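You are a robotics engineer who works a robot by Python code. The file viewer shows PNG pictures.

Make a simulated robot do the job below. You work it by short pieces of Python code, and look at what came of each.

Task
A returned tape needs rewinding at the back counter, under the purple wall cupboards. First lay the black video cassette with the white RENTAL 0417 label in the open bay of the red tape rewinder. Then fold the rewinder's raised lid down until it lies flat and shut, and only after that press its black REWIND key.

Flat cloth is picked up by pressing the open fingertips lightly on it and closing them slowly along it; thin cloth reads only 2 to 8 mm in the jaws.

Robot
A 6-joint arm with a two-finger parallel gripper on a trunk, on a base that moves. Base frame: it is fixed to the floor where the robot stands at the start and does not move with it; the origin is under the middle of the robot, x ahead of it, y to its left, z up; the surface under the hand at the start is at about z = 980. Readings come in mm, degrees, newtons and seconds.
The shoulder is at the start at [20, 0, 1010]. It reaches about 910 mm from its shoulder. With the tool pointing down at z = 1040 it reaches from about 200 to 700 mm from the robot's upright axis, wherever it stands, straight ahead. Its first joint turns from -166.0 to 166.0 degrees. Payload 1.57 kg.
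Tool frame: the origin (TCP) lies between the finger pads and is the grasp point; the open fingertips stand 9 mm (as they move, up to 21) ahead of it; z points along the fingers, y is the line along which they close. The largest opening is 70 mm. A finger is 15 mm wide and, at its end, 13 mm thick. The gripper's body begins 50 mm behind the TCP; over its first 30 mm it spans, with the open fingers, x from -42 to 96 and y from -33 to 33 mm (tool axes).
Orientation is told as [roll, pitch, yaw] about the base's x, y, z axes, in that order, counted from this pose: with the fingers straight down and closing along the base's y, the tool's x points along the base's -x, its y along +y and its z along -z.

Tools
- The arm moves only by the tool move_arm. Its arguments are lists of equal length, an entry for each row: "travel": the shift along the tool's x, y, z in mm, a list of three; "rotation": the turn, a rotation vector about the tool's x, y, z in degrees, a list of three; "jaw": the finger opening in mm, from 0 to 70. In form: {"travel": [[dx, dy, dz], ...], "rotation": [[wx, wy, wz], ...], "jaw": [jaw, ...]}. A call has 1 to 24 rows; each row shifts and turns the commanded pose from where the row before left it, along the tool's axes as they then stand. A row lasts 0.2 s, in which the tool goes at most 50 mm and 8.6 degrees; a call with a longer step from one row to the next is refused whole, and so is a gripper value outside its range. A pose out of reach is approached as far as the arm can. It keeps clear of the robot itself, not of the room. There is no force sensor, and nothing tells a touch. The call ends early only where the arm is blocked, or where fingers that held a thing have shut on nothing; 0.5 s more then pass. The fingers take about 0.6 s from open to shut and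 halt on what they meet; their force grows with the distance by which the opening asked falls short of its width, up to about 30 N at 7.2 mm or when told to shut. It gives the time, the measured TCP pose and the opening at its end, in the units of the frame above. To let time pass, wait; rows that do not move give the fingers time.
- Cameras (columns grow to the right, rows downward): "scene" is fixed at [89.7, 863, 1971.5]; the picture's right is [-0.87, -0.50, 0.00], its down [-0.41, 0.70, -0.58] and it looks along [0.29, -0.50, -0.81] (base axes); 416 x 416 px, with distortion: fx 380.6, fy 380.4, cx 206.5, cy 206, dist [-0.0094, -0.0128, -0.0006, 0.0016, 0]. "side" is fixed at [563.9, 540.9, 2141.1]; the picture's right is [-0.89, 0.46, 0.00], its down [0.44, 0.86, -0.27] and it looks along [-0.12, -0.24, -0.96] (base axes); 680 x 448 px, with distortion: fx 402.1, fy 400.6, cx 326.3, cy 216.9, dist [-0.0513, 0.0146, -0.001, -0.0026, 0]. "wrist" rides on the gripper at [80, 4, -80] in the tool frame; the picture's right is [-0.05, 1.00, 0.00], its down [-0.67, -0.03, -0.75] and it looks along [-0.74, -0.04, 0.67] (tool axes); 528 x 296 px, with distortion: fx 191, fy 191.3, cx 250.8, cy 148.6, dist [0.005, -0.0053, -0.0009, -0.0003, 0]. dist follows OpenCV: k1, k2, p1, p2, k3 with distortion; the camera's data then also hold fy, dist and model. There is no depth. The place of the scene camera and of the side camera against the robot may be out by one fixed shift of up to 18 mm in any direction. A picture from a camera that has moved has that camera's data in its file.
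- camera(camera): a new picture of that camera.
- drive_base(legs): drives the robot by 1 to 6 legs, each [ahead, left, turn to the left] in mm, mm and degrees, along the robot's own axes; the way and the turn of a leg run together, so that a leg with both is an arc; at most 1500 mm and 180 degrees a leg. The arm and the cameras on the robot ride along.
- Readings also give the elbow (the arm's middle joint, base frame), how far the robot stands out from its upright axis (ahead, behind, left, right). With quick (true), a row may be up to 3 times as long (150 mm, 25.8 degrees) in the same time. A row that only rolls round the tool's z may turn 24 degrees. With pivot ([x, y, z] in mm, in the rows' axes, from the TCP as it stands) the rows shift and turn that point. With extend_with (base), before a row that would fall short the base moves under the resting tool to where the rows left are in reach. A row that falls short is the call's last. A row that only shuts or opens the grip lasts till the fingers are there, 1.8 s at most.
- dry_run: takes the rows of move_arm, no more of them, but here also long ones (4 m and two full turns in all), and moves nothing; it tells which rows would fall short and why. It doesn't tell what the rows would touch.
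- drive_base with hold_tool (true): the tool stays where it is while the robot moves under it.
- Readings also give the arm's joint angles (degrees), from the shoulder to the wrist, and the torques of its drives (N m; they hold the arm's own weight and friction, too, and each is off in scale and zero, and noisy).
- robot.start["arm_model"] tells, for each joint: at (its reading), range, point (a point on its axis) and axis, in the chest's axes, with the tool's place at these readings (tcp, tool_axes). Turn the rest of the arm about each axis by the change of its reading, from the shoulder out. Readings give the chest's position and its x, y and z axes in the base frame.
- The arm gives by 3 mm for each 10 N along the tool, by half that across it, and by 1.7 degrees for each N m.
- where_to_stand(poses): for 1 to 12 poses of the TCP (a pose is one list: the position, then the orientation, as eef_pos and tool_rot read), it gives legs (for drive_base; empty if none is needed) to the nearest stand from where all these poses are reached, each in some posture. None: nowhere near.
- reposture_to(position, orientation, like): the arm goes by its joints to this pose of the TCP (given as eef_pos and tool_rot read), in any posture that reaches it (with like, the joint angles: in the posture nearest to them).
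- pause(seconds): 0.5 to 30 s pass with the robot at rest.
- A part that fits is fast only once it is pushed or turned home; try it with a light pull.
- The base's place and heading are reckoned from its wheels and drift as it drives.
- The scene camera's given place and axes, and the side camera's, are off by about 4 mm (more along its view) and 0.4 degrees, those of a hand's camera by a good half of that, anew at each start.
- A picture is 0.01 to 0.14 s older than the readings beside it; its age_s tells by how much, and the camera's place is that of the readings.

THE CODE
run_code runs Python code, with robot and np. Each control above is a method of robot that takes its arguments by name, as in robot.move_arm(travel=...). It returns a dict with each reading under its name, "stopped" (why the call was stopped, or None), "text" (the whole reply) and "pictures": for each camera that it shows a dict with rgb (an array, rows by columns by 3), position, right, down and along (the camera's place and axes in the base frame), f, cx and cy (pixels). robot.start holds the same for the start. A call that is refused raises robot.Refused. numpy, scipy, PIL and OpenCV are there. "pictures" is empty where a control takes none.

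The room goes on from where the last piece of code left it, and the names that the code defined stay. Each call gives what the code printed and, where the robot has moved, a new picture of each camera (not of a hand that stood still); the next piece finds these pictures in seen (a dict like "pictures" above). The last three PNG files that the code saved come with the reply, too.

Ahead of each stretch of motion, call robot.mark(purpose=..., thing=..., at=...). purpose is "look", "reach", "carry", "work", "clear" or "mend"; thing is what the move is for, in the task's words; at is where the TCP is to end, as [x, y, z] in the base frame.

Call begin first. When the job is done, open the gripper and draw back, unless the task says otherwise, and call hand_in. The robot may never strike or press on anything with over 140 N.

Request:
begin()

```text
The code runs in /workdir/runs/start0.
t: 0.0
eef_pos: [367.6, 163.6, 997.8]
tool_rot: [0.0, 0.0, 0.0]
gripper_width: 69.3
joint angles: [-25.2, 4.9, 0.0, 120.5, 0.0, 54.6, 25.1]
joint torques: [-0.8, -9.13, -0.77, -9.8, 0.09, 0.06, -0.04]
elbow: [83.2, 26.4, 1369.7]
robot x, y, heading: [0.2, 2.6, 0.1]
stands out: [424.0, 326.0, 299.0, 285.0]
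chest position: [2.1, 1.1, 1009.2]
chest axes: [[1.0, 0.0, -0.0008], [0.0, 1.0, -0.0012], [0.0008, 0.0012, 1.0]]
at 0 s; pictures: scene, wrist, side
```

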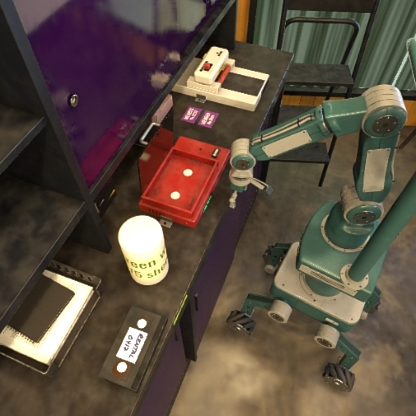

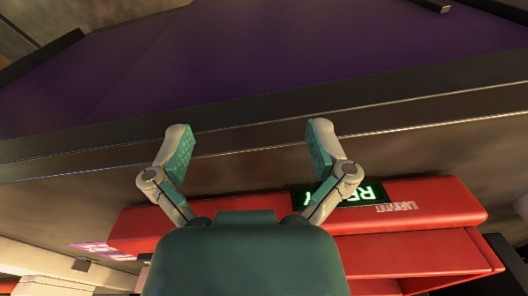

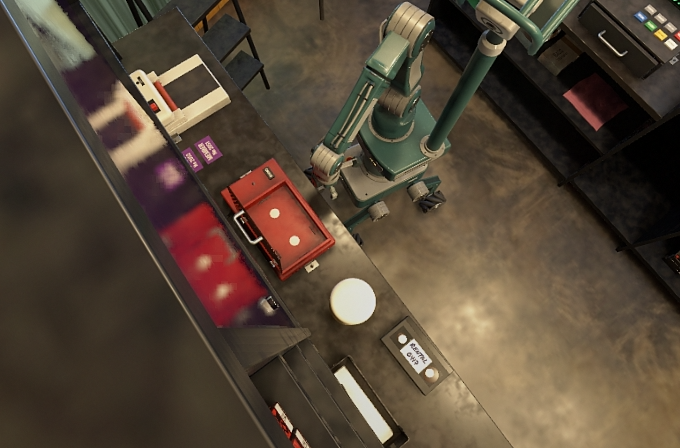

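```python
from PIL import Image
import cv2, json
S=robot.start
print(S.keys())
for k,v in S.items():
    if k not in('pictures',): print(k,v)
for c,p in S['pictures'].items():
    print(c,{k:(v if k!='rgb' else v.shape) for k,v in p.items()})
def crop(p,box,s,name):
    im=Image.fromarray(np.asarray(p['rgb']).astype('uint8')).crop(box)
    im=im.resize((int(im.width*s),int(im.height*s)),Image.BICUBIC); im.save(name)
P=S['pictures']
crop(P['side'],(200,140,360,300),6,'a.png')
crop(P['scene'],(115,100,255,250),6,'b.png')
crop(P['side'],(320,260,480,420),6,'c.png')
```

```text
dict_keys(['stopped', 'text', 't', 'eef_pos', 'tool_rot', 'gripper_width', 'joint angles', 'joint torques', 'elbow', 'robot x, y, heading', 'stands out', 'chest position', 'chest axes', 'pictures', 'arm_model'])
stopped None
text t: 0.0
eef_pos: [367.6, 163.6, 997.8]
tool_rot: [0.0, 0.0, 0.0]
gripper_width: 69.3
joint angles: [-25.2, 4.9, 0.0, 120.5, 0.0, 54.6, 25.1]
joint torques: [-0.8, -9.13, -0.77, -9.8, 0.09, 0.06, -0.04]
elbow: [83.2, 26.4, 1369.7]
robot x, y, heading: [0.2, 2.6, 0.1]
stands out: [424.0, 326.0, 299.0, 285.0]
chest position: [2.1, 1.1, 1009.2]
chest axes: [[1.0, 0.0, -0.0008], [0.0, 1.0, -0.0012], [0.0008, 0.0012, 1.0]]
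t 0.0
eef_pos [367.6, 163.6, 997.8]
tool_rot [0.0, 0.0, 0.0]
gripper_width 69.3
joint angles [-25.2, 4.9, 0.0, 120.5, 0.0, 54.6, 25.1]
joint torques [-0.8, -9.13, -0.77, -9.8, 0.09, 0.06, -0.04]
elbow [83.2, 26.4, 1369.7]
robot x, y, heading [0.2, 2.6, 0.1]
stands out [424.0, 326.0, 299.0, 285.0]
chest position [2.1, 1.1, 1009.2]
chest axes [[1.0, 0.0, -0.0008], [0.0, 1.0, -0.0012], [0.0008, 0.0012, 1.0]]
arm_model {'at': [-25.17, 4.93, 0.0, 120.5, 0.05, 54.56, 25.1], 'range': [[-164.0, 164.0], [-84.0, 118.0], [0.0, 0.0], [2.0, 147.0], [-164.0, 164.0], [-115.0, 115.0], [-172.0, 172.0]], 'point': [[19.3, -1.0, -166.4], [19.2, -1.3, 1.1], [27.5, 2.6, 109.4], [81.3, 27.7, 358.8], [185.8, 76.8, 323.5], [365.3, 161.3, 182.7], [365.4, 161.4, 112.7]], 'axis': [[0.0008, 0.0012, -1.0], [-0.4254, 0.905, 0.0008], [0.0, 0.0, 0.0], [-0.4254, 0.905, 0.0008], [0.7379, 0.3473, -0.5787], [-0.4249, 0.9052, 0.0014], [0.0007, 0.0019, -1.0]], 'slides': [False, False, False, False, False, False, False], 'tcp': [365.4, 161.6, -8.4], 'tool_axes': [[-1.0, -0.0009, -0.0007], [-0.0009, 1.0, 0.0019], [0.0007, 0.0019, -1.0]]}
scene {'position': array([  89.7,  863. , 1971.5]), 'right': array([-0.8655, -0.5009,  0.    ]), 'down': array([-0.4073,  0.7036, -0.5823]), 'along': array([ 0.2917, -0.504 , -0.813 ]), 'f': 380.6, 'cx': 206.5, 'cy': 206.0, 'fy': 380.4, 'dist': array([-0.0094, -0.0128, -0.0006,  0.0016,  0.    ]), 'model': 'radial', 'age_s': 0.045, 'rgb': (416, 416, 3)}
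wrist {'position': array([ 287. ,  167.5, 1078.6]), 'right': array([ 0.0528,  0.9986, -0.0021]), 'down': array([ 0.6674, -0.0337,  0.7439]), 'along': array([ 0.7428, -0.0407, -0.6683]), 'f': 191.0, 'cx': 250.8, 'cy': 148.6, 'fy': 191.3, 'dist': array([ 0.005 , -0.0053, -0.0009, -0.0003,  0.    ]), 'model': 'radial', 'age_s': 0.056, 'rgb': (296, 528, 3)}
side {'position': array([ 563.9,  540.9, 2141.1]), 'right': array([-0.8887,  0.4586,  0.    ]), 'down': array([ 0.442 ,  0.8565, -0.2667]), 'along': array([-0.1223, -0.237 , -0.9638]), 'f': 402.1, 'cx': 326.3, 'cy': 216.9, 'fy': 400.6, 'dist': array([-0.0513,  0.0146, -0.001 , -0.0026,  0.    ]), 'model': 'radial', 'age_s': 0.045, 'rgb': (448, 680, 3)}
at 0 s; pictures: a.png, b.png, c.png
```

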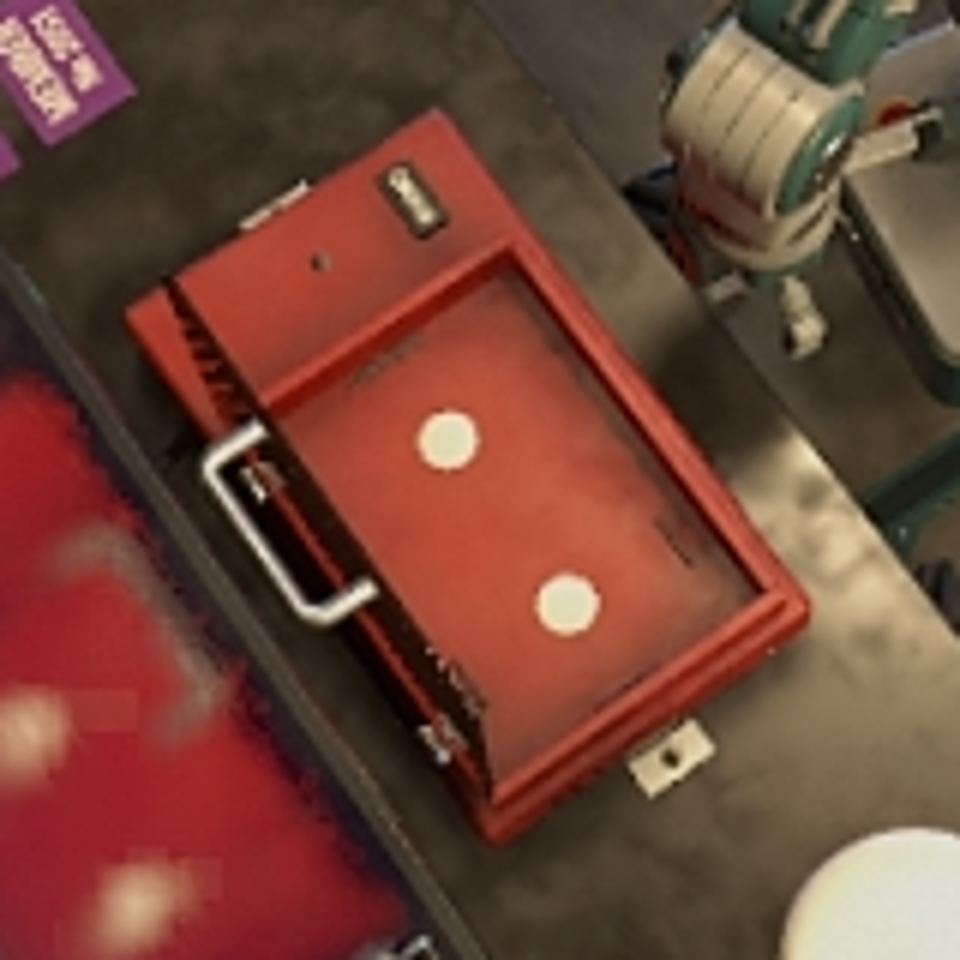

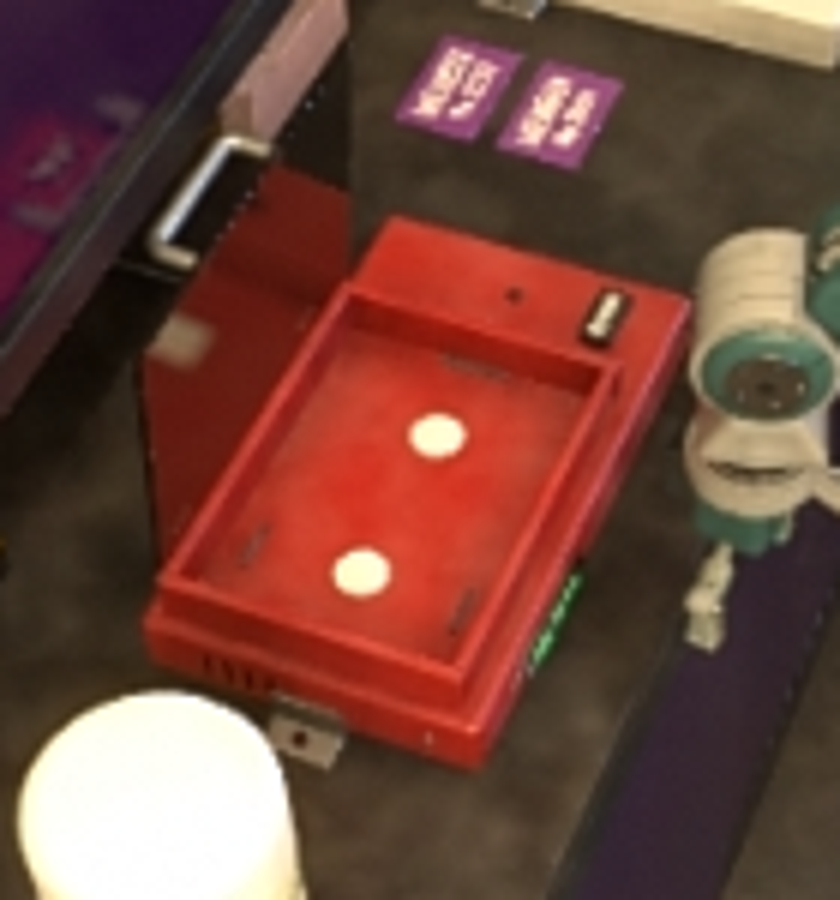

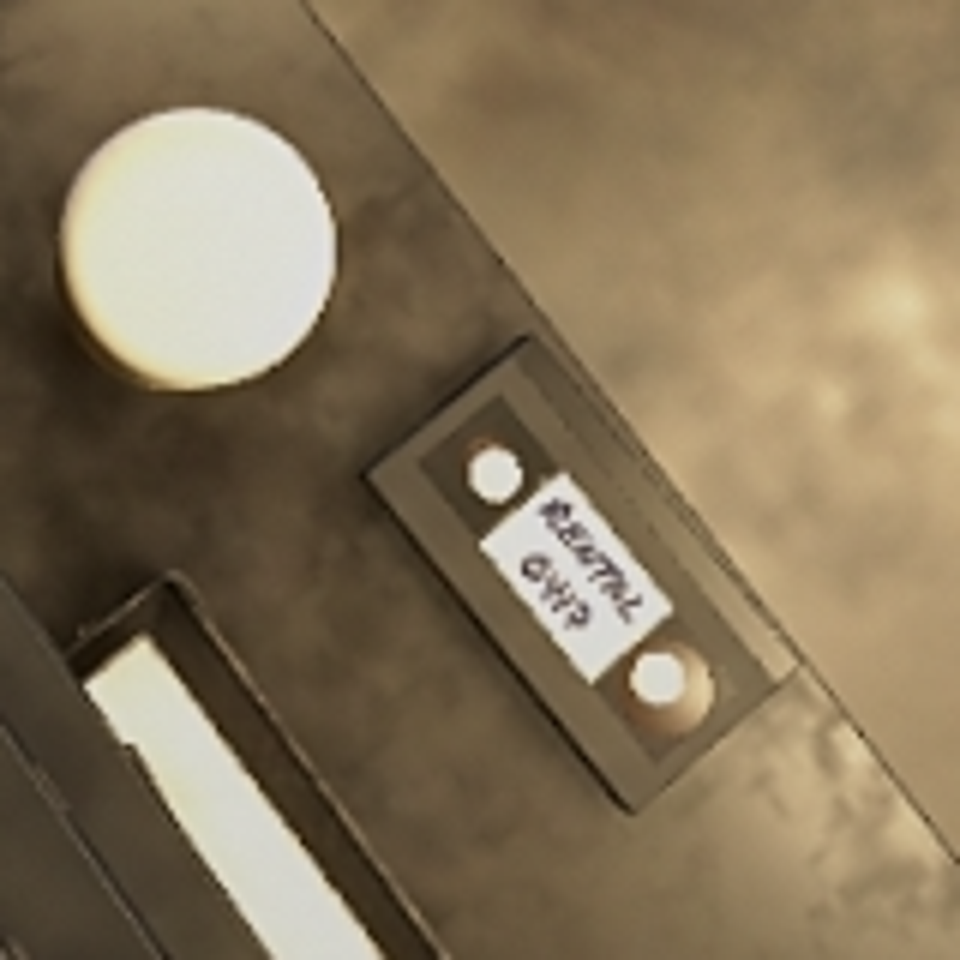

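```python
def KK(p): return np.array([[p['f'],0,p['cx']],[0,p['fy'],p['cy']],[0,0,1.]])
def RR(p):
    R=np.array([p['right'],p['down'],p['along']],float)
    u,s,vt=np.linalg.svd(R); return u@vt
def ray(p,uv):
    x=cv2.undistortPoints(np.array([[uv]],float),KK(p),np.array(p['dist'],float))[0,0]
    d=RR(p).T@np.array([x[0],x[1],1.]); return np.array(p['position'],float),d/np.linalg.norm(d)
def onz(p,uv,z):
    o,d=ray(p,uv); return o+d*(z-o[2])/d[2]
def proj(p,X):
    X=np.atleast_2d(np.array(X,float)); Xc=(X-np.array(p['position']))@RR(p).T
    uv,_=cv2.projectPoints(Xc,np.zeros(3),np.zeros(3),KK(p),np.array(p['dist'],float)); return uv[:,0]
def tri(*obs):
    A=np.zeros((3,3));b=np.zeros(3);rs=[ray(p,uv) for p,uv in obs]
    for o,d in rs:
        M=np.eye(3)-np.outer(d,d);A+=M;b+=M@o
    X=np.linalg.solve(A,b)
    return X,[float(np.linalg.norm(np.cross(X-o,d))) for o,d in rs]
def uc(box,s,x,y): return (box[0]+(x+0.5)/s-0.5, box[1]+(y+0.5)/s-0.5)
np.set_printoptions(precision=1,suppress=True)
crop(P['scene'],(80,270,220,416),6,'a.png')
crop(P['wrist'],(0,0,528,296),2.5,'b.png')
crop(P['scene'],(0,0,416,416),2.5,'c.png')
```

```text
at 0 s; pictures: a.png, b.png, c.png
```

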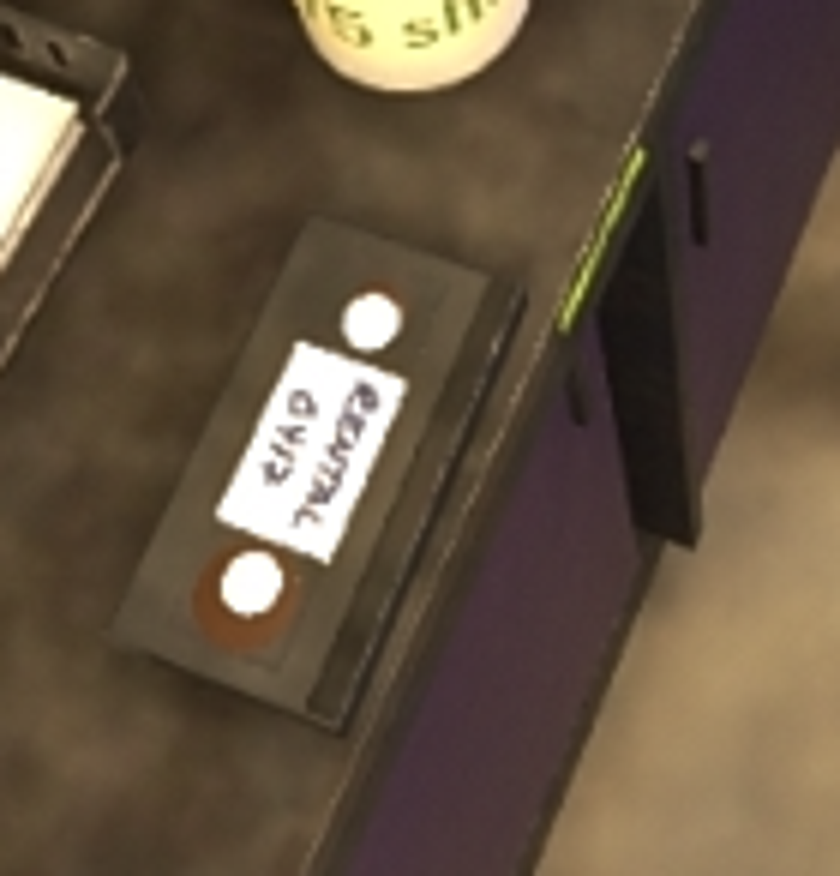

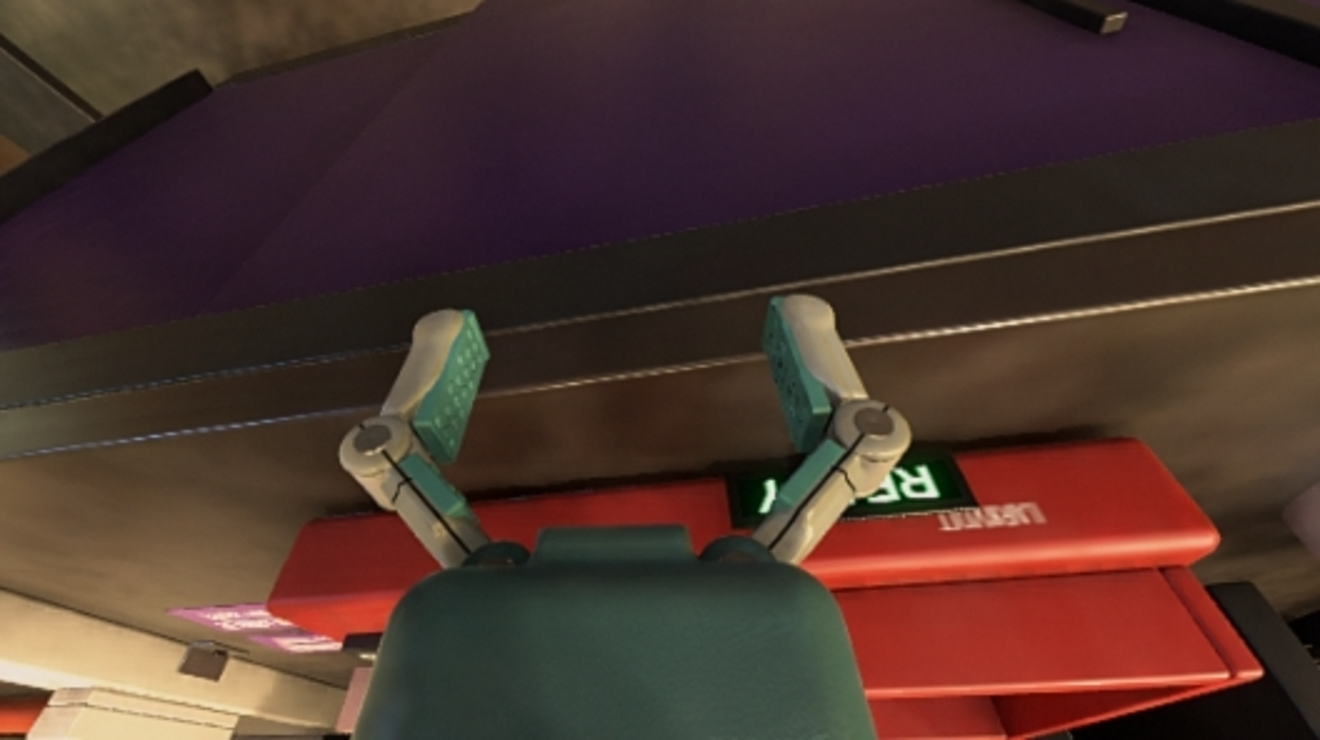

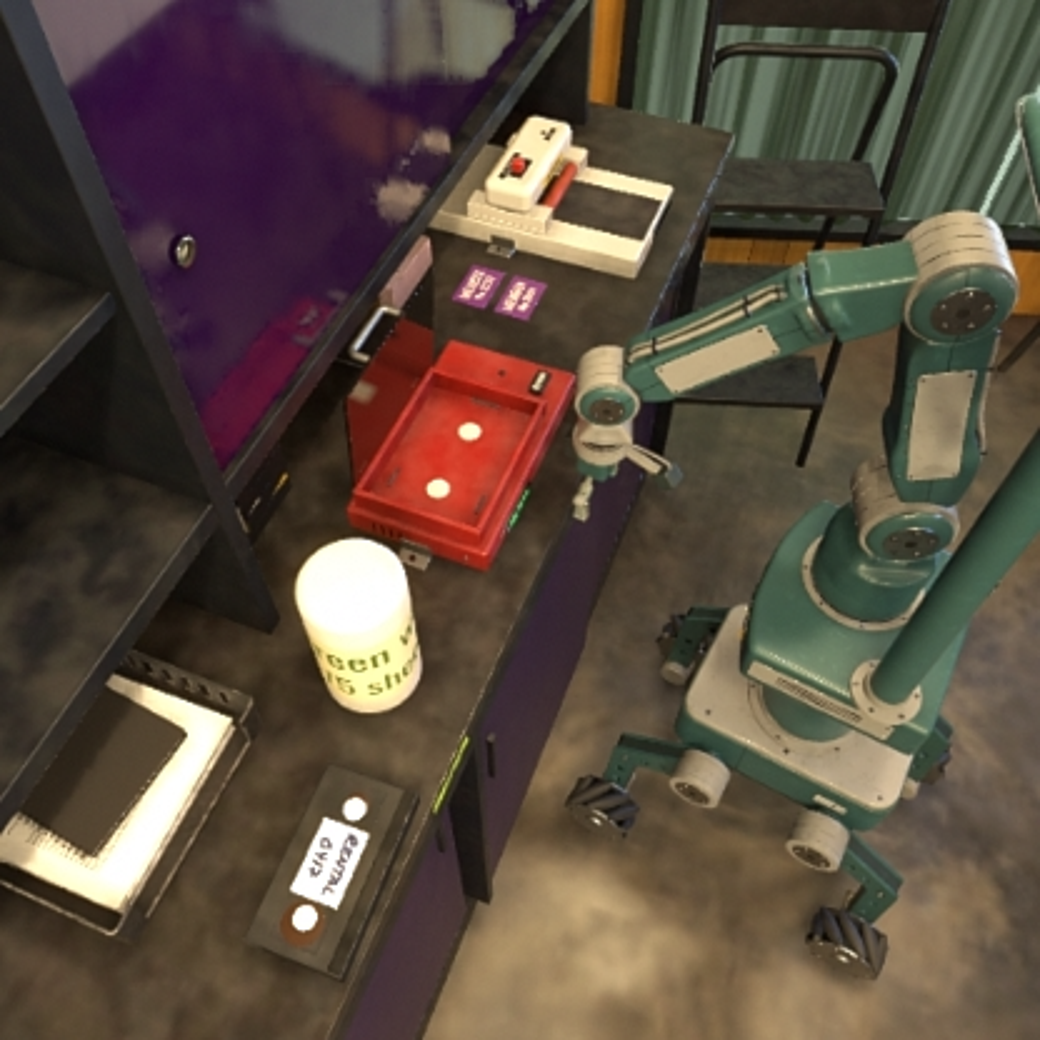

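```python
sd=P['side'];sc=P['scene'];wr=P['wrist']
A=lambda x,y:(sd,uc((200,140),6,x,y))
B=lambda x,y:(sc,uc((115,100),6,x,y))
C=lambda x,y:(sd,uc((320,260),6,x,y))
D=lambda x,y:(sc,uc((80,270),6,x,y))
W=lambda x,y:(wr,uc((0,0),2.5,x,y))
pts={
'hub1':(C(494,474),D(371,321)),'hub2':(C(658,678),D(252,583)),
'lab1':(C(563,472),D(408,379)),'lab2':(C(673,608),D(329,565)),'lab3':(C(591,685),D(216,514)),'lab4':(C(480,544),D(299,340)),
'cFR':(C(530,337),D(526,287)),'cFL':(C(802,664),D(340,732)),'cBL':(C(634,812),D(112,634)),'cBR':(C(366,474),D(314,214)),
'sp1':(A(448,439),B(437,435)),'sp2':(A(567,604),B(361,572)),
'key':(A(412,199),B(605,316)),'led':(A(320,262),B(514,294)),
'bayFR':(A(516,236),B(620,362)),'bayFL':(A(787,594),B(462,678)),'bayBL':(A(497,812),B(160,580)),
'hR':(A(208,460),B(226,143)),'hL':(A(315,620),B(157,247)),'hR0':(A(262,428),B(270,150)),'hL0':(A(372,590),B(196,263)),
'screwL':(A(671,758),B(300,740)),
'bodyFR':(A(438,106),B(692,298)),'bodyBR':(A(125,313),B(392,217)),
}
X={}
for k,v in pts.items():
    X[k],e=tri(*v);print(k,X[k],np.round(e,1))
print(np.linalg.norm(X['cFR']-X['cFL']),np.linalg.norm(X['cFR']-X['cBR']))
print('bayFL',tri(W(1262,677),A(787,594)),tri(W(1262,677),B(462,678)))
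for z in (960,970,980):
    print(z,'edge side',[onz(*C(x,y),z) for x,y in((302,0),(960,865))],[onz(*A(x,y),z) for x,y in((472,0),(960,660))])
    print(z,'edge scene',[onz(*D(x,y),z) for x,y in((697,0),(303,876))])
    print(z,'edge wrist',[onz(*W(x,y),z) for x,y in((0,459),(600,379),(1318,281))])
```

```text
hub1 [ 395.5  665.1 1002.6] [2.1 2.1]
hub2 [ 374.3  776.4 1003.7] [2.1 2.1]
lab1 [ 367.2  678.4 1004.7] [1.6 1.6]
lab2 [ 352.5  754.6 1000. ] [2.4 2.4]
lab3 [ 402.6  763.4 1007.4] [1.3 1.3]
lab4 [ 416.5  688.2 1005.5] [1.7 1.7]
cFR [348.5 619.  996.8] [0.8 0.8]
cFL [312.6 803.  998.4] [2.1 2.1]
cBL [ 411.8  820.3 1001.2] [1.6 1.6]
cBR [446.8 638.1 998.5] [1.9 1.9]
sp1 [ 551.1  187.6 1024.5] [1.6 1.6]
sp2 [ 536.   287.1 1024.3] [1.7 1.7]
key [ 513.7   68.4 1028.8] [1. 1.]
led [ 568.    77.  1026.3] [1.3 1.3]
bayFR [ 477.9  119.4 1057.3] [0.4 0.4]
bayFL [ 444.3  335.6 1053.8] [1.1 1.1]
bayBL [ 605.6  364.6 1058.5] [0.5 0.5]
hR [ 643.6  213.8 1214.4] [3.8 3.8]
hL [ 631.3  291.1 1215.4] [1.4 1.4]
hR0 [ 618.2  213.2 1220.7] [3.2 3.2]
hL0 [ 606.8  292.1 1218.7] [2.4 2.4]
screwL [523.9 369.  982. ] [1.8 1.8]
bodyFR [ 480.4   26.  1022.5] [0.8 0.8]
bodyBR [ 664.3   55.7 1022.2] [1.4 1.4]
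187.47583263496637 100.10739333843968
bayFL (array([ 445.1,  333.5, 1054.6]), [1.9568090535212213, 1.956809053521185]) (array([ 446.7,  334.6, 1053.4]), [1.9595421511169742, 1.9595421511169895])
960 edge side [array([359.5, 427. , 960. ]), array([284.1, 919.9, 960. ])] [array([432.5, -51.2, 960. ]), array([372.3, 386.3, 960. ])]
960 edge scene [array([365.3, 449.6, 960. ]), array([304.4, 852.1, 960. ])]
960 edge wrist [array([ 465.7, -139.9,  960. ]), array([422.1, 149.6, 960. ]), array([387.9, 376.1, 960. ])]
970 edge side [array([361.2, 428. , 970. ]), array([286.5, 916.7, 970. ])] [array([433.6, -46.2, 970. ]), array([373.9, 387.6, 970. ])]
970 edge scene [array([362.6, 453.6, 970. ]), array([302.3, 852.2, 970. ])]
970 edge wrist [array([ 450.6, -113.9,  970. ]), array([410.7, 151.1, 970. ]), array([379.4, 358.6, 970. ])]
980 edge side [array([362.9, 428.9, 980. ]), array([288.9, 913.5, 980. ])] [array([434.7, -41.2, 980. ]), array([375.6, 388.9, 980. ])]
980 edge scene [array([359.9, 457.7, 980. ]), array([300.2, 852.3, 980. ])]
980 edge wrist [array([435.6, -88. , 980. ]), array([399.3, 152.6, 980. ]), array([370.9, 341. , 980. ])]
at 0 s; pictures: none, as the robot has not moved
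```

```python
crop(P['side'],(90,20,450,448),2.6,'a.png')
crop(P['side'],(230,270,430,448),5,'b.png')
crop(P['scene'],(0,70,180,280),5,'c.png')
```

```text
at 0 s; pictures: a.png, b.png, c.png
```

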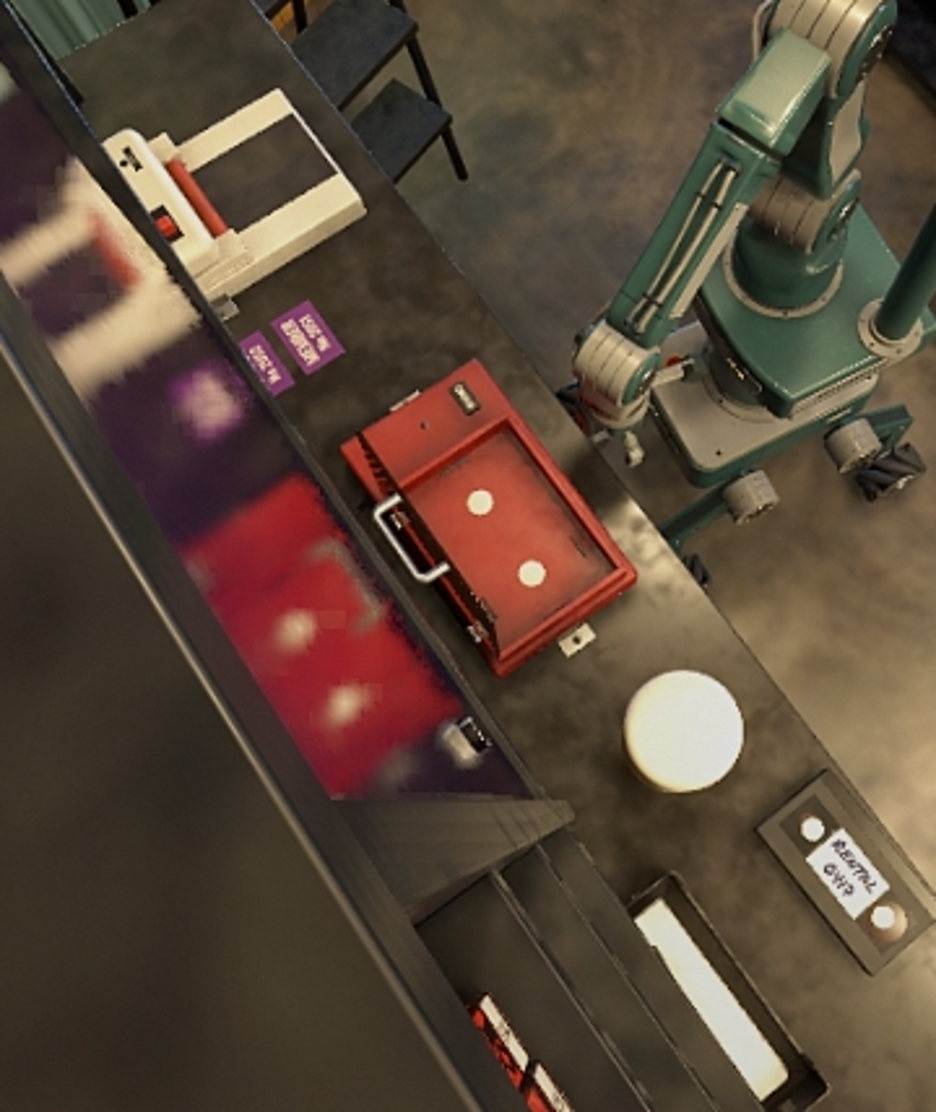

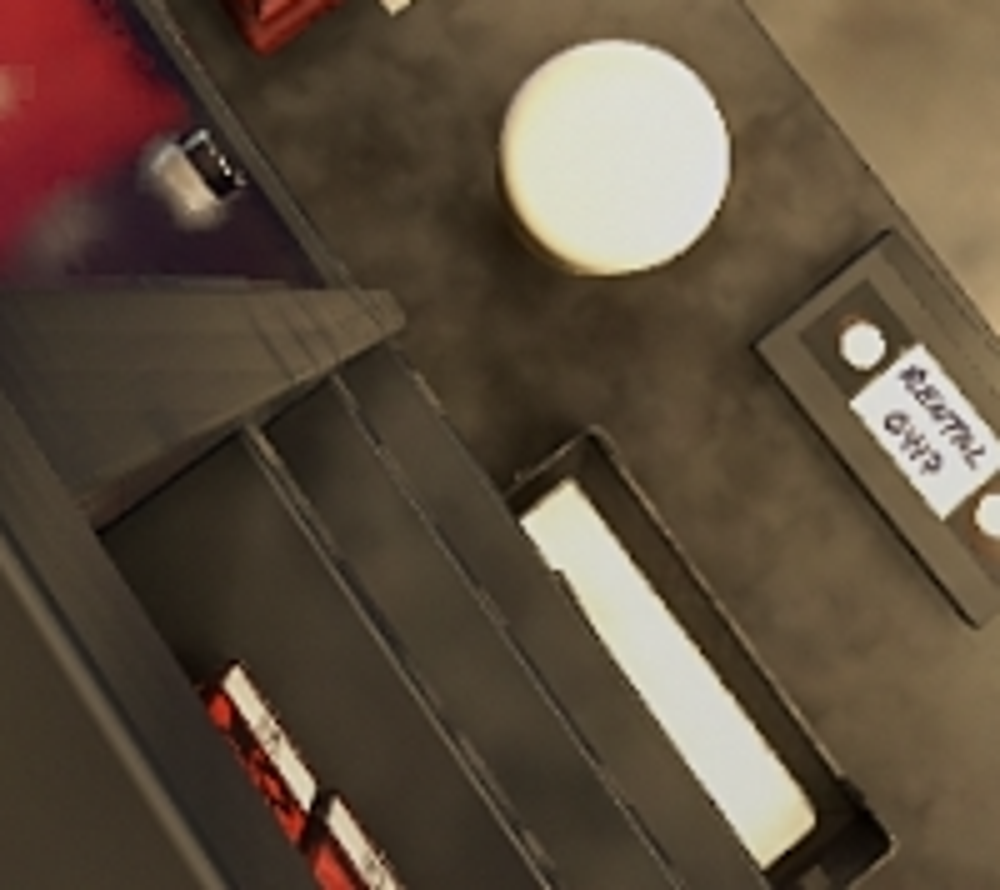

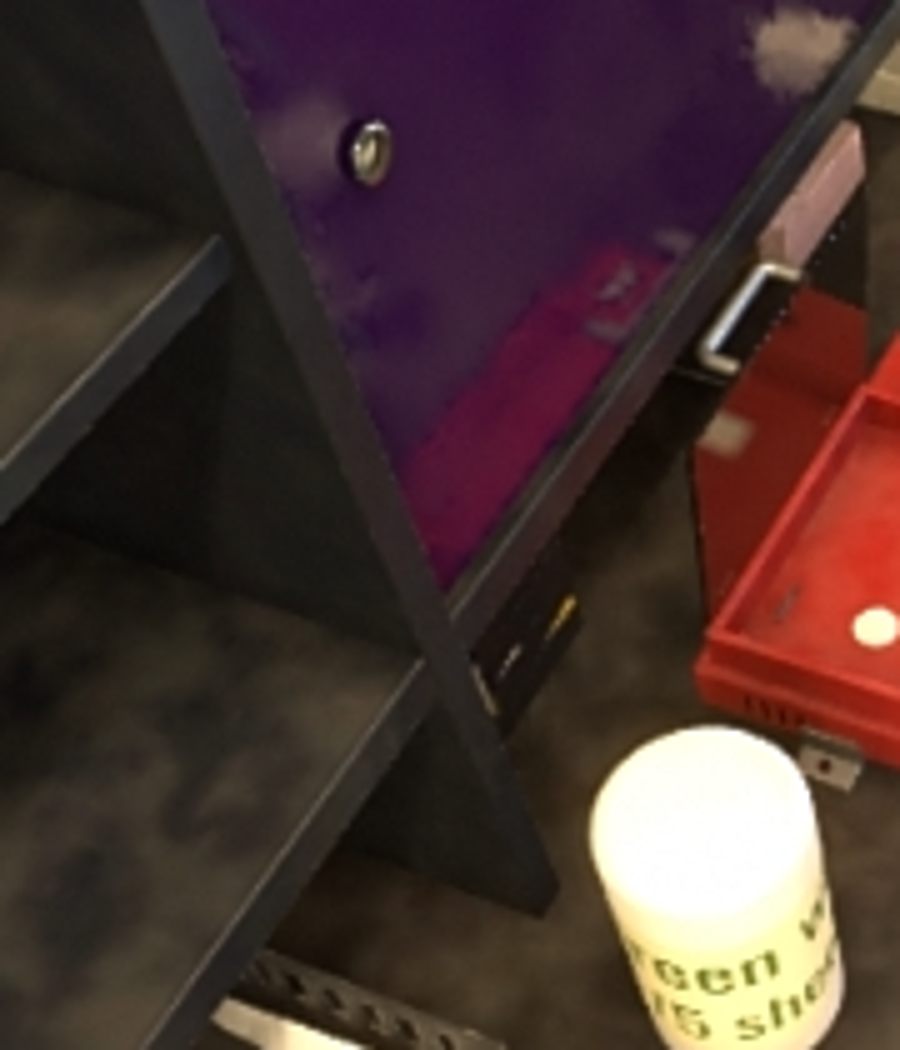

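```python
from scipy.spatial.transform import Rotation as Rot
TH=np.radians(8.6)
Q=np.array([[np.cos(TH),-np.sin(TH),0],[np.sin(TH),np.cos(TH),0],[0,0,1]])
toC=lambda x:np.array(x)@Q
toB=lambda c:np.array(c,float)@Q.T
for k in X: print(k,toC(X[k]))
E=lambda x,y:(sd,uc((230,270),5,x,y))
F=lambda x,y:(sc,uc((0,70),5,x,y))
for k,v in {'panel foot':(E(405,322),F(542,918)),'shelf1':(E(390,342),F(420,660)),'shelf2':(E(333,373),F(217,237)),'knob':(E(215,160),F(372,152)),
 'can top':(E(617,155),F(700,825)),'tray':(E(594,426),D(126,52))}.items():
    x,e=tri(*v);print(k,toC(x),np.round(e,1))
def onu(p,uv,u):
    o,d=ray(p,uv);o=toC(o);d=toC(d);return o+d*(u-o[0])/d[0]
def onv(p,uv,v):
    o,d=ray(p,uv);o=toC(o);d=toC(d);return o+d*(v-o[1])/d[1]
print('lid top L',onv(*B(143,350),268),'lid top R',onv(*B(349,20),47), onv(*B(349,40),47))
print('can r',np.linalg.norm(onz(*E(731,155),1140)-onz(*E(503,155),1140))/2)
# robot points for camera offset
print('tcp proj',proj(sd,S['eef_pos']),proj(sc,S['eef_pos']))
im=np.array(Image.fromarray(sc['rgb']).crop((210,130,290,220)).resize((800,900),Image.BICUBIC))
for Xp in ([367.6,163.6+41,989],[367.6,163.6+45,1020],wr['position'],[367.6,163.6,1189]):
    uv=proj(sc,Xp)[0];cv2.circle(im,(int((uv[0]-210+.5)*10),int((uv[1]-130+.5)*10)),4,(255,0,0),-1)
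Image.fromarray(im).save('a.png')
im=np.array(Image.fromarray(sd['rgb']).crop((295,130,375,210)).resize((800,800),Image.BICUBIC))
for Xp in ([367.6,163.6+41,989],[367.6,163.6+45,1020],wr['position'],[367.6,163.6,1189]):
    uv=proj(sd,Xp)[0];cv2.circle(im,(int((uv[0]-295+.5)*10),int((uv[1]-130+.5)*10)),4,(255,0,0),-1)
Image.fromarray(im).save('b.png')
crop(wr,(120,100,380,260),4.5,'c.png')
```

```text
hub1 [ 490.6  598.5 1002.6]
hub2 [ 486.2  711.7 1003.7]
lab1 [ 464.5  615.8 1004.7]
lab2 [ 461.4  693.4 1000. ]
lab3 [ 512.2  694.7 1007.4]
lab4 [ 514.8  618.1 1005.5]
cFR [437.2 559.9 996.8]
cFL [429.1 747.2 998.4]
cBL [ 529.8  749.5 1001.2]
cBR [537.2 564.2 998.5]
sp1 [ 572.9  103.1 1024.5]
sp2 [ 572.9  203.7 1024.3]
key [ 518.1   -9.2 1028.8]
led [ 573.1   -8.8 1026.3]
bayFR [ 490.4   46.6 1057.3]
bayFL [ 489.5  265.4 1053.8]
bayBL [ 653.3  270.  1058.5]
hR [ 668.4  115.2 1214.4]
hL [ 667.7  193.4 1215.4]
hR0 [ 643.2  118.4 1220.7]
hL0 [ 643.6  198.1 1218.7]
screwL [573.2 286.5 982. ]
bodyFR [ 478.9  -46.1 1022.5]
bodyBR [ 665.1  -44.3 1022.2]
panel foot [686.  441.4 975.5] [2.1 2.1]
shelf1 [ 685.5  446.8 1241. ] [2. 2.]
shelf2 [ 692.5  446.5 1500.4] [3.1 3.1]
knob [ 685.5  367.8 1481.4] [0.9 0.9]
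can top [ 551.7  439.6 1160. ] [2.6 2.6]
tray [ 633.8  542.3 1045.4] [1.6 1.6]
lid top L [ 635.   268.  1232.4] lid top R [ 635.4   47.  1244.6] [ 636.4   47.  1232.1]
can r 55.91825475730096
tcp proj [[326.8 182.3]] [[240.6 194.1]]
at 0 s; pictures: a.png, b.png, c.png
```

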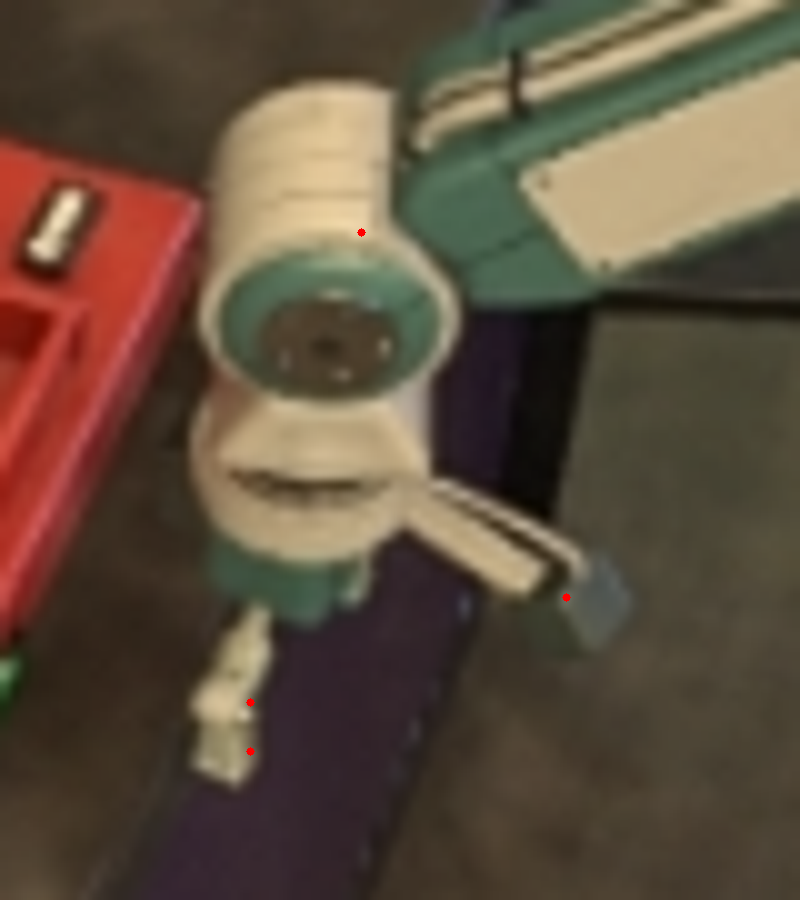

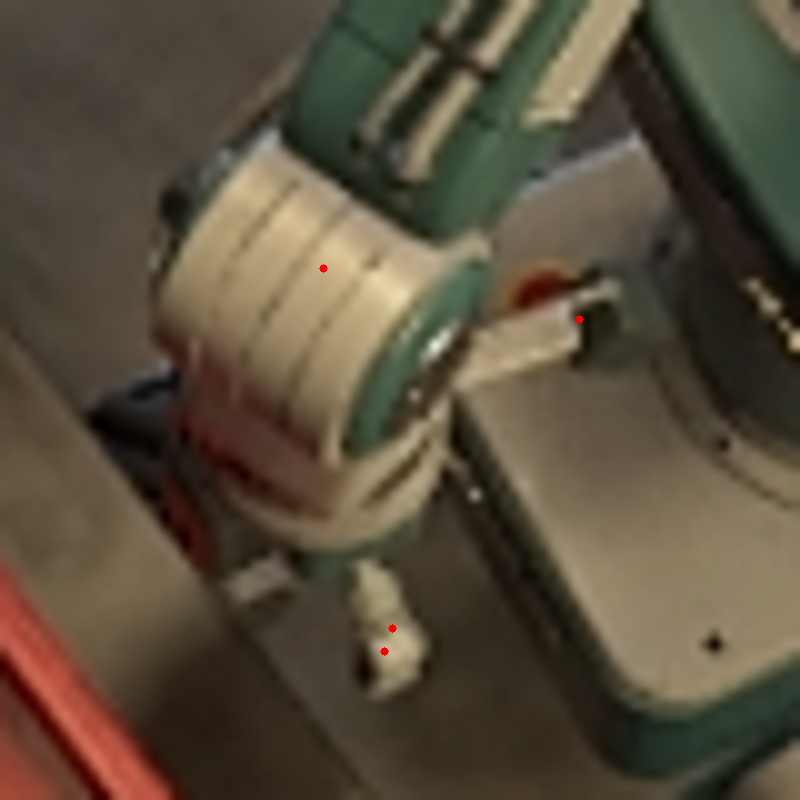

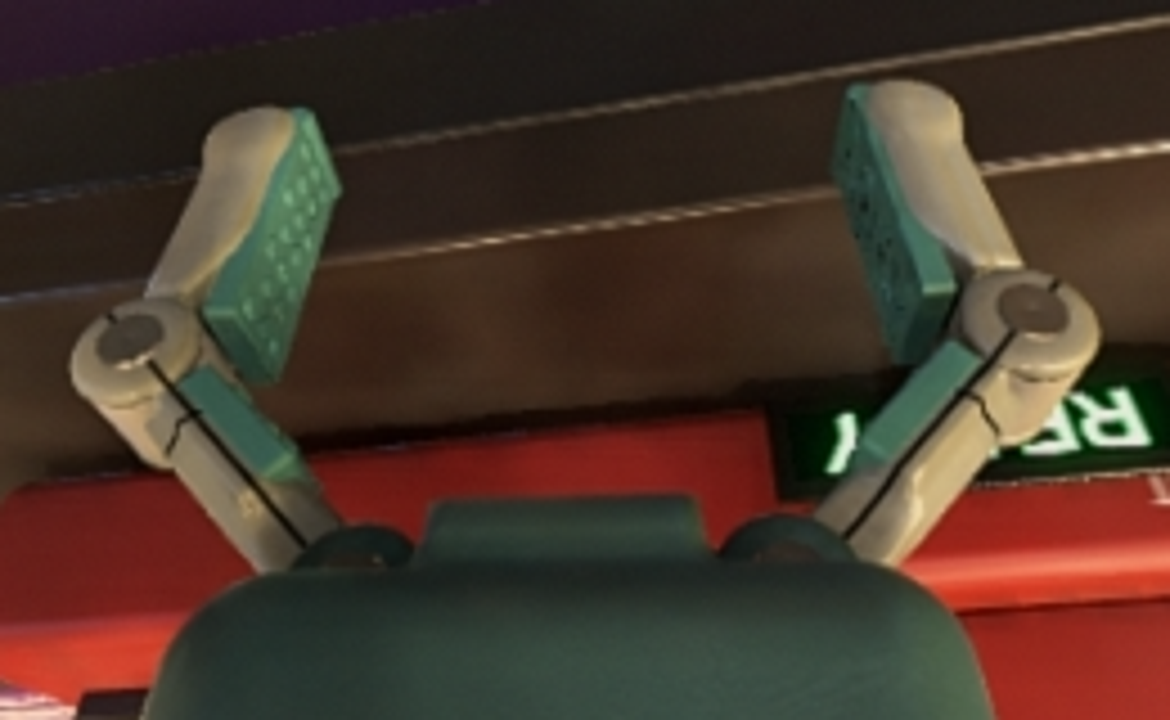

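```python
R0=np.diag([-1.,1,-1])
def Rof(rpy): return Rot.from_euler('xyz',rpy,degrees=True).as_matrix()@R0
def rpyof(R): return Rot.from_matrix(R@R0.T).as_euler('xyz',degrees=True)
G=lambda x,y:(wr,uc((120,100),4.5,x,y))
def ontool(p,uv,xt,pos,rpy):
    o,d=ray(p,uv);R=Rof(rpy);o=R.T@(o-np.array(pos));d=R.T@d;return o+d*(xt-o[0])/d[0]
for n,(x,y,xt) in {'Ltip in':(308,108,7.5),'Ltip in far':(342,190,-7.5),'Ltip out':(205,150,7.5),'Ltip':(255,108,7.5),'Lpad end':(238,305,7.5),'Lpad end far':(276,380,-7.5),'Lkn':(130,340,10),'Lkn out':(72,360,8.5),'Lbase':(345,565,10),'Lprox out':(258,570,-7),
 'Rtip in':(850,86,7.5),'Rtip in far':(833,170,-7.5),'Rtip out':(962,120,7.5),'Rpad end':(922,292,7.5),'Rkn':(1033,308,10),'Rkn out':(1101,325,8.5),'Rbase':(790,560,10)}.items():
    print(n,ontool(*G(x,y),xt,S['eef_pos'],S['tool_rot']))
print('kn',tri((sc,uc((210,130),10,224,698)),(sd,uc((295,130),10,398,648))))
print('wrist cap',tri((sc,uc((210,130),10,326,342)),(sd,uc((295,130),10,425,375))), 'expected', np.array([367.6,163.6,1189])+50*np.array([-.425,.905,0]))
# vertical front-face features seen by wrist
print('edge wrist',[toC(onz(*W(x,y),z)) for z in (976,980,984) for x,y in((0,459),(1318,281))])
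print('body foot',[toC(onz(*W(x,y),z)) for z in (976,980,984) for x,y in((310,520),(1135,438))])
for u in (480,485,490): print(onu(*W(1262,677),u),onu(*W(1190,567),u))
```

```text
Ltip in [  7.5 -37.8   6.7]
Ltip in far [ -7.5 -37.1   6. ]
Ltip out [  7.5 -49.4  -0.7]
Ltip [  7.5 -45.1   7.2]
Lpad end [  7.5 -38.2 -25.6]
Lpad end far [ -7.5 -38.9 -25.7]
Lkn [ 10.  -46.8 -31.5]
Lkn out [  8.5 -53.1 -32.7]
Lbase [ 10.  -20.2 -54.6]
Lprox out [ -7.  -34.9 -48.6]
Rtip in [ 7.5 33.6  6.9]
Rtip in far [-7.5 33.7  6.5]
Rtip out [ 7.5 45.9 -0.5]
Rpad end [  7.5  34.4 -26.6]
Rkn [ 10.   43.5 -30.8]
Rkn out [  8.5  50.1 -32. ]
Rbase [ 10.   16.2 -54.8]
kn (array([ 371.4,  218.7, 1031.6]), [0.6991394688426821, 0.6991394688428619])
wrist cap (array([ 358. ,  201.4, 1185.6]), [0.9273432285324328, 0.9273432285324665]) expected [ 346.4  208.8 1189. ]
edge wrist [array([ 421.9, -163.3,  976. ]), array([422.1, 288.1, 976. ]), array([ 417.5, -152.2,  980. ]), array([417.7, 281.7, 980. ]), array([ 413.1, -141. ,  984. ]), array([413.3, 275.2, 984. ])]
body foot [array([495.9, -75.4, 976. ]), array([495.8, 280.7, 976. ]), array([488.6, -67.6, 980. ]), array([488.5, 274.5, 980. ]), array([481.4, -59.9, 984. ]), array([481.2, 268.3, 984. ])]
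[ 480.   253.1 1056.2] [ 480.   255.  1028.1]
[ 485.   256.9 1055.5] [ 485.   258.8 1026.6]
[ 490.   260.7 1054.9] [ 490.   262.7 1025.2]
at 0 s; pictures: none, as the robot has not moved
```

```python
from scipy.spatial.transform import Slerp
from scipy.optimize import least_squares
AM=S['arm_model']
def fk(q,full=False):
    R=np.eye(3);t=np.zeros(3);pts=[]
    for i in range(7):
        a=np.array(AM['axis'][i]);p=np.array(AM['point'][i])
        pts.append(R@p+t)
        if np.linalg.norm(a)<.5: continue
        Ri=Rot.from_rotvec(a/np.linalg.norm(a)*np.radians(q[i]-AM['at'][i])).as_matrix()
        t=R@(p-Ri@p)+t;R=R@Ri
    out=(R@np.array(AM['tcp'])+t,R@np.array(AM['tool_axes']).T)
    return out+(pts,) if full else out
def ik(p,R,q0,chest):
    idx=[0,1,3,4,5,6]
    def f(x):
        q=np.zeros(7);q[idx]=x;pp,RR_=fk(q)
        return np.r_[pp+chest-p,Rot.from_matrix(RR_@R.T).as_rotvec()*200]
    s=least_squares(f,np.array(q0)[idx]);q=np.zeros(7);q[idx]=s.x;return q,np.linalg.norm(s.fun)
Rdown=Q@R0
def Rside(phi,sg):
    # fingers point into the counter, tilted down by phi; camera toward sg*v
    f=np.radians(phi);z=np.array([np.cos(f),0,-np.sin(f)]);x=np.array([0,sg,0.]);y=np.cross(z,x)
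    return Q@np.array([x,y,z]).T
chest=np.array([2.1,1.1,1009.2])+toB([0,310,0])
for sg in (1,-1):
    print('sg',sg);q=S['joint angles']
    keys=[([388,417,998],R0),([548,657,1030],Rdown),([498,657,991],Rdown),([490,657,1040],Rdown),([350,657,1010],Rside(0,sg)),([400,657,990],Rside(0,sg)),([400,560,1170],Rside(8,sg)),([410,400,1220],Rside(15,sg)),([480,200,1170],Rside(25,sg)),([560,155,1075],Rside(28,sg)),([545,155,1050],Rside(65,sg)),([560,200,1240],Rside(65,sg)),([635,230,1240],Rside(65,sg)),([520,230,1170],Rside(45,sg)),([480,230,1080],Rside(20,sg)),([518,-9,1060],Rside(70,sg))]
    for (p0,Ra),(p1,Rb) in zip(keys[:-1],keys[1:]):
        sl=Slerp([0,1],Rot.from_matrix([Ra,Rb]));mn=999
        for s in np.linspace(0,1,9)[1:]:
            q,e=ik(toB(np.array(p0)*(1-s)+np.array(p1)*s),sl(s).as_matrix(),q,chest);mn=min(mn,abs(q[5]))
        print(p1,q,round(e,1),round(mn))
```

```text
sg 1
[548, 657, 1030] [-42.2  42.9   0.   57.8  -0.   79.3  33.6] 0.0 56
[498, 657, 991] [-44.9  36.5   0.   75.4  -0.   68.2  36.3] 0.0 68
[490, 657, 1040] [-45.4  33.4   0.   72.5  -0.   74.2  36.8] 0.0 69
[350, 657, 1010] [ -77.1   26.     0.   129.4 -109.7   81.2  246.9] 0.0 15
[400, 657, 990] [ -70.4   30.9    0.   125.4 -116.1   79.   248.7] 0.0 79
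[400, 560, 1170] [ -61.7   -5.4    0.   131.1 -106.4   55.7  218.1] 0.0 56
[410, 400, 1220] [-33.2 -26.1   0.  135.5 -96.7  23.9 194. ] 0.0 24
[480, 200, 1170] [ 11.8 -11.2   0.  127.2  88.3  18.4  -7.2] 0.0 3
[560, 155, 1075] [ 13.7   9.7   0.  119.4 114.3  21.5 -36.8] 0.0 19
[545, 155, 1050] [ 10.3  15.2   0.  101.5  12.1  40.2  63.4] 0.0 17
[560, 200, 1240] [ 4.5 12.5  0.  74.4  5.8 68.8 76. ] 0.0 43
[635, 230, 1240] [-0.5 25.7  0.  55.5  3.5 74.1 81.6] 0.0 69
[520, 230, 1170] [  3.3  -3.    0.  110.1  17.   29.6  66.6] 0.0 30
[480, 230, 1080] [  6.7  -4.    0.  139.6 148.7  28.5 -67.3] 0.0 12
[518, -9, 1060] [27.5 24.5  0.  85.1 14.2 54.8 47.2] 0.0 20
sg -1
[548, 657, 1030] [-42.2  42.9   0.   57.8  -0.   79.3  33.6] 0.0 56
[498, 657, 991] [-44.9  36.5   0.   75.4  -0.   68.2  36.3] 0.0 68
[490, 657, 1040] [-45.4  33.4   0.   72.5  -0.   74.2  36.8] 0.0 69
[350, 657, 1010] [ -77.1   26.     0.   129.4 -109.7   81.2   66.9] 0.0 63
[400, 657, 990] [ -70.4   30.9    0.   125.4 -116.1   79.    68.7] 0.0 79
[400, 560, 1170] [ -61.8   -5.3    0.   131.1 -106.4   55.7   38.1] 0.0 56
[410, 400, 1220] [-33.2 -26.1   0.  135.5 -96.7  23.9  14. ] 0.0 24
[480, 200, 1170] [  11.8  -11.2    0.   127.2 -271.7   18.4  172.8] 0.0 3
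[560, 155, 1075] [  13.6    9.7    0.   119.4 -245.7   21.5  143.1] 0.0 19
[545, 155, 1050] [  10.2   15.2    0.   101.5 -347.9   40.1  243.5] 0.0 17
[560, 200, 1240] [   4.4   12.5    0.    74.5 -354.2   68.8  256. ] 0.0 43
[635, 230, 1240] [  -0.5   25.7    0.    55.5 -356.5   74.1  261.7] 0.0 69
[520, 230, 1170] [   3.2   -3.     0.   110.2 -343.    29.6  246.7] 0.0 30
[480, 230, 1080] [   6.7   -4.1    0.   139.7 -211.3   28.5  112.7] 0.0 12
[518, -9, 1060] [  27.5   24.5    0.    85.1 -345.8   54.8  227.2] 0.0 20
at 0 s; pictures: none, as the robot has not moved
```

```python
def rep(r):
    print('t',r['t'],'stopped',r['stopped'],'C',toC(r['eef_pos']),'rot',r['tool_rot'],'w',r['gripper_width'],'\n q',r['joint angles'],'tq',r['joint torques'],'base',r['robot x, y, heading'])
robot.mark(purpose='reach',thing='black video cassette with the white RENTAL 0417 label',at=toB([548,657,992]).tolist())
d=toB([0,260,0])
r=robot.drive_base(legs=[[float(d[0]),float(d[1]),0]])
rep(r);print(r['text'])
```

```text
t 2.4 stopped None C [385.8 362.6 998.2] rot [-0.1, 0.0, 0.1] w 69.3 
 q [-25.1, 4.9, 0.0, 120.5, 0.0, 54.6, 25.1] tq [-1.16, -8.91, -0.75, -10.12, 0.01, 0.08, -0.04] base [-44.5, 252.8, 0.1]
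t: 2.4
eef_pos: [327.2, 416.2, 998.2]
tool_rot: [-0.1, 0.0, 0.1]
gripper_width: 69.3
joint angles: [-25.1, 4.9, 0.0, 120.5, 0.0, 54.6, 25.1]
joint torques: [-1.16, -8.91, -0.75, -10.12, 0.01, 0.08, -0.04]
elbow: [44.2, 282.4, 1367.0]
robot x, y, heading: [-44.5, 252.8, 0.1]
stands out: [424.0, 349.0, 329.0, 329.0]
chest position: [-38.0, 254.0, 1008.0]
chest axes: [[1.0, 0.0015, -0.0008], [-0.0015, 1.0, -0.0014], [0.0008, 0.0014, 1.0]]
at 2 s; pictures: scene, wrist, side
```

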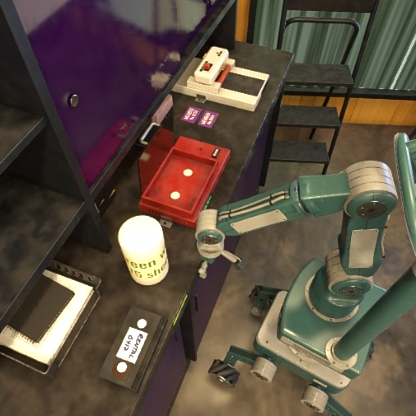

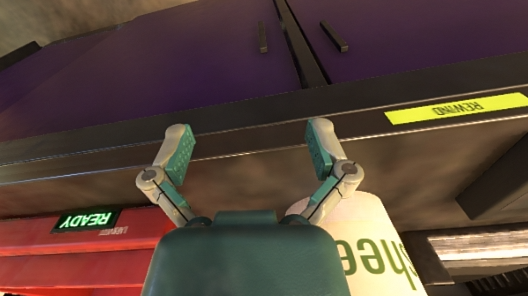

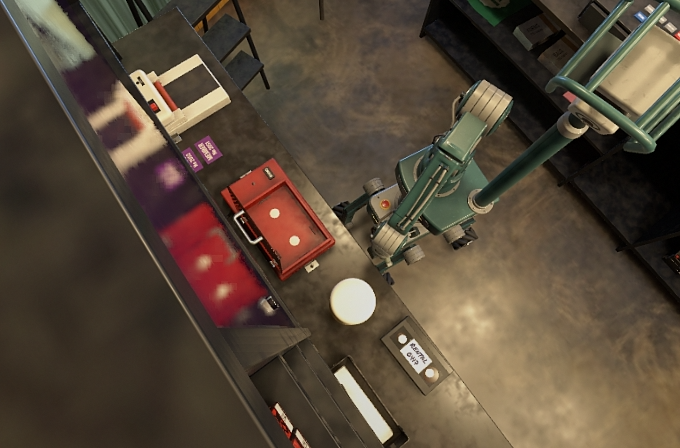

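```python
P1=dict(seen);r1=r
print(P1['wrist']['position'],P1['scene']['position'],P1['side']['position'])
crop(P1['wrist'],(30,190,190,280),7,'a.png')
crop(wr,(270,160,520,290),5,'b.png')
crop(P1['wrist'],(368,80,528,260),6,'c.png')
```

```text
[ 248.4  419.9 1078.4] [  89.7  863.  1971.5] [ 563.9  540.9 2141.1]
at 2 s; pictures: a.png, b.png, c.png
```

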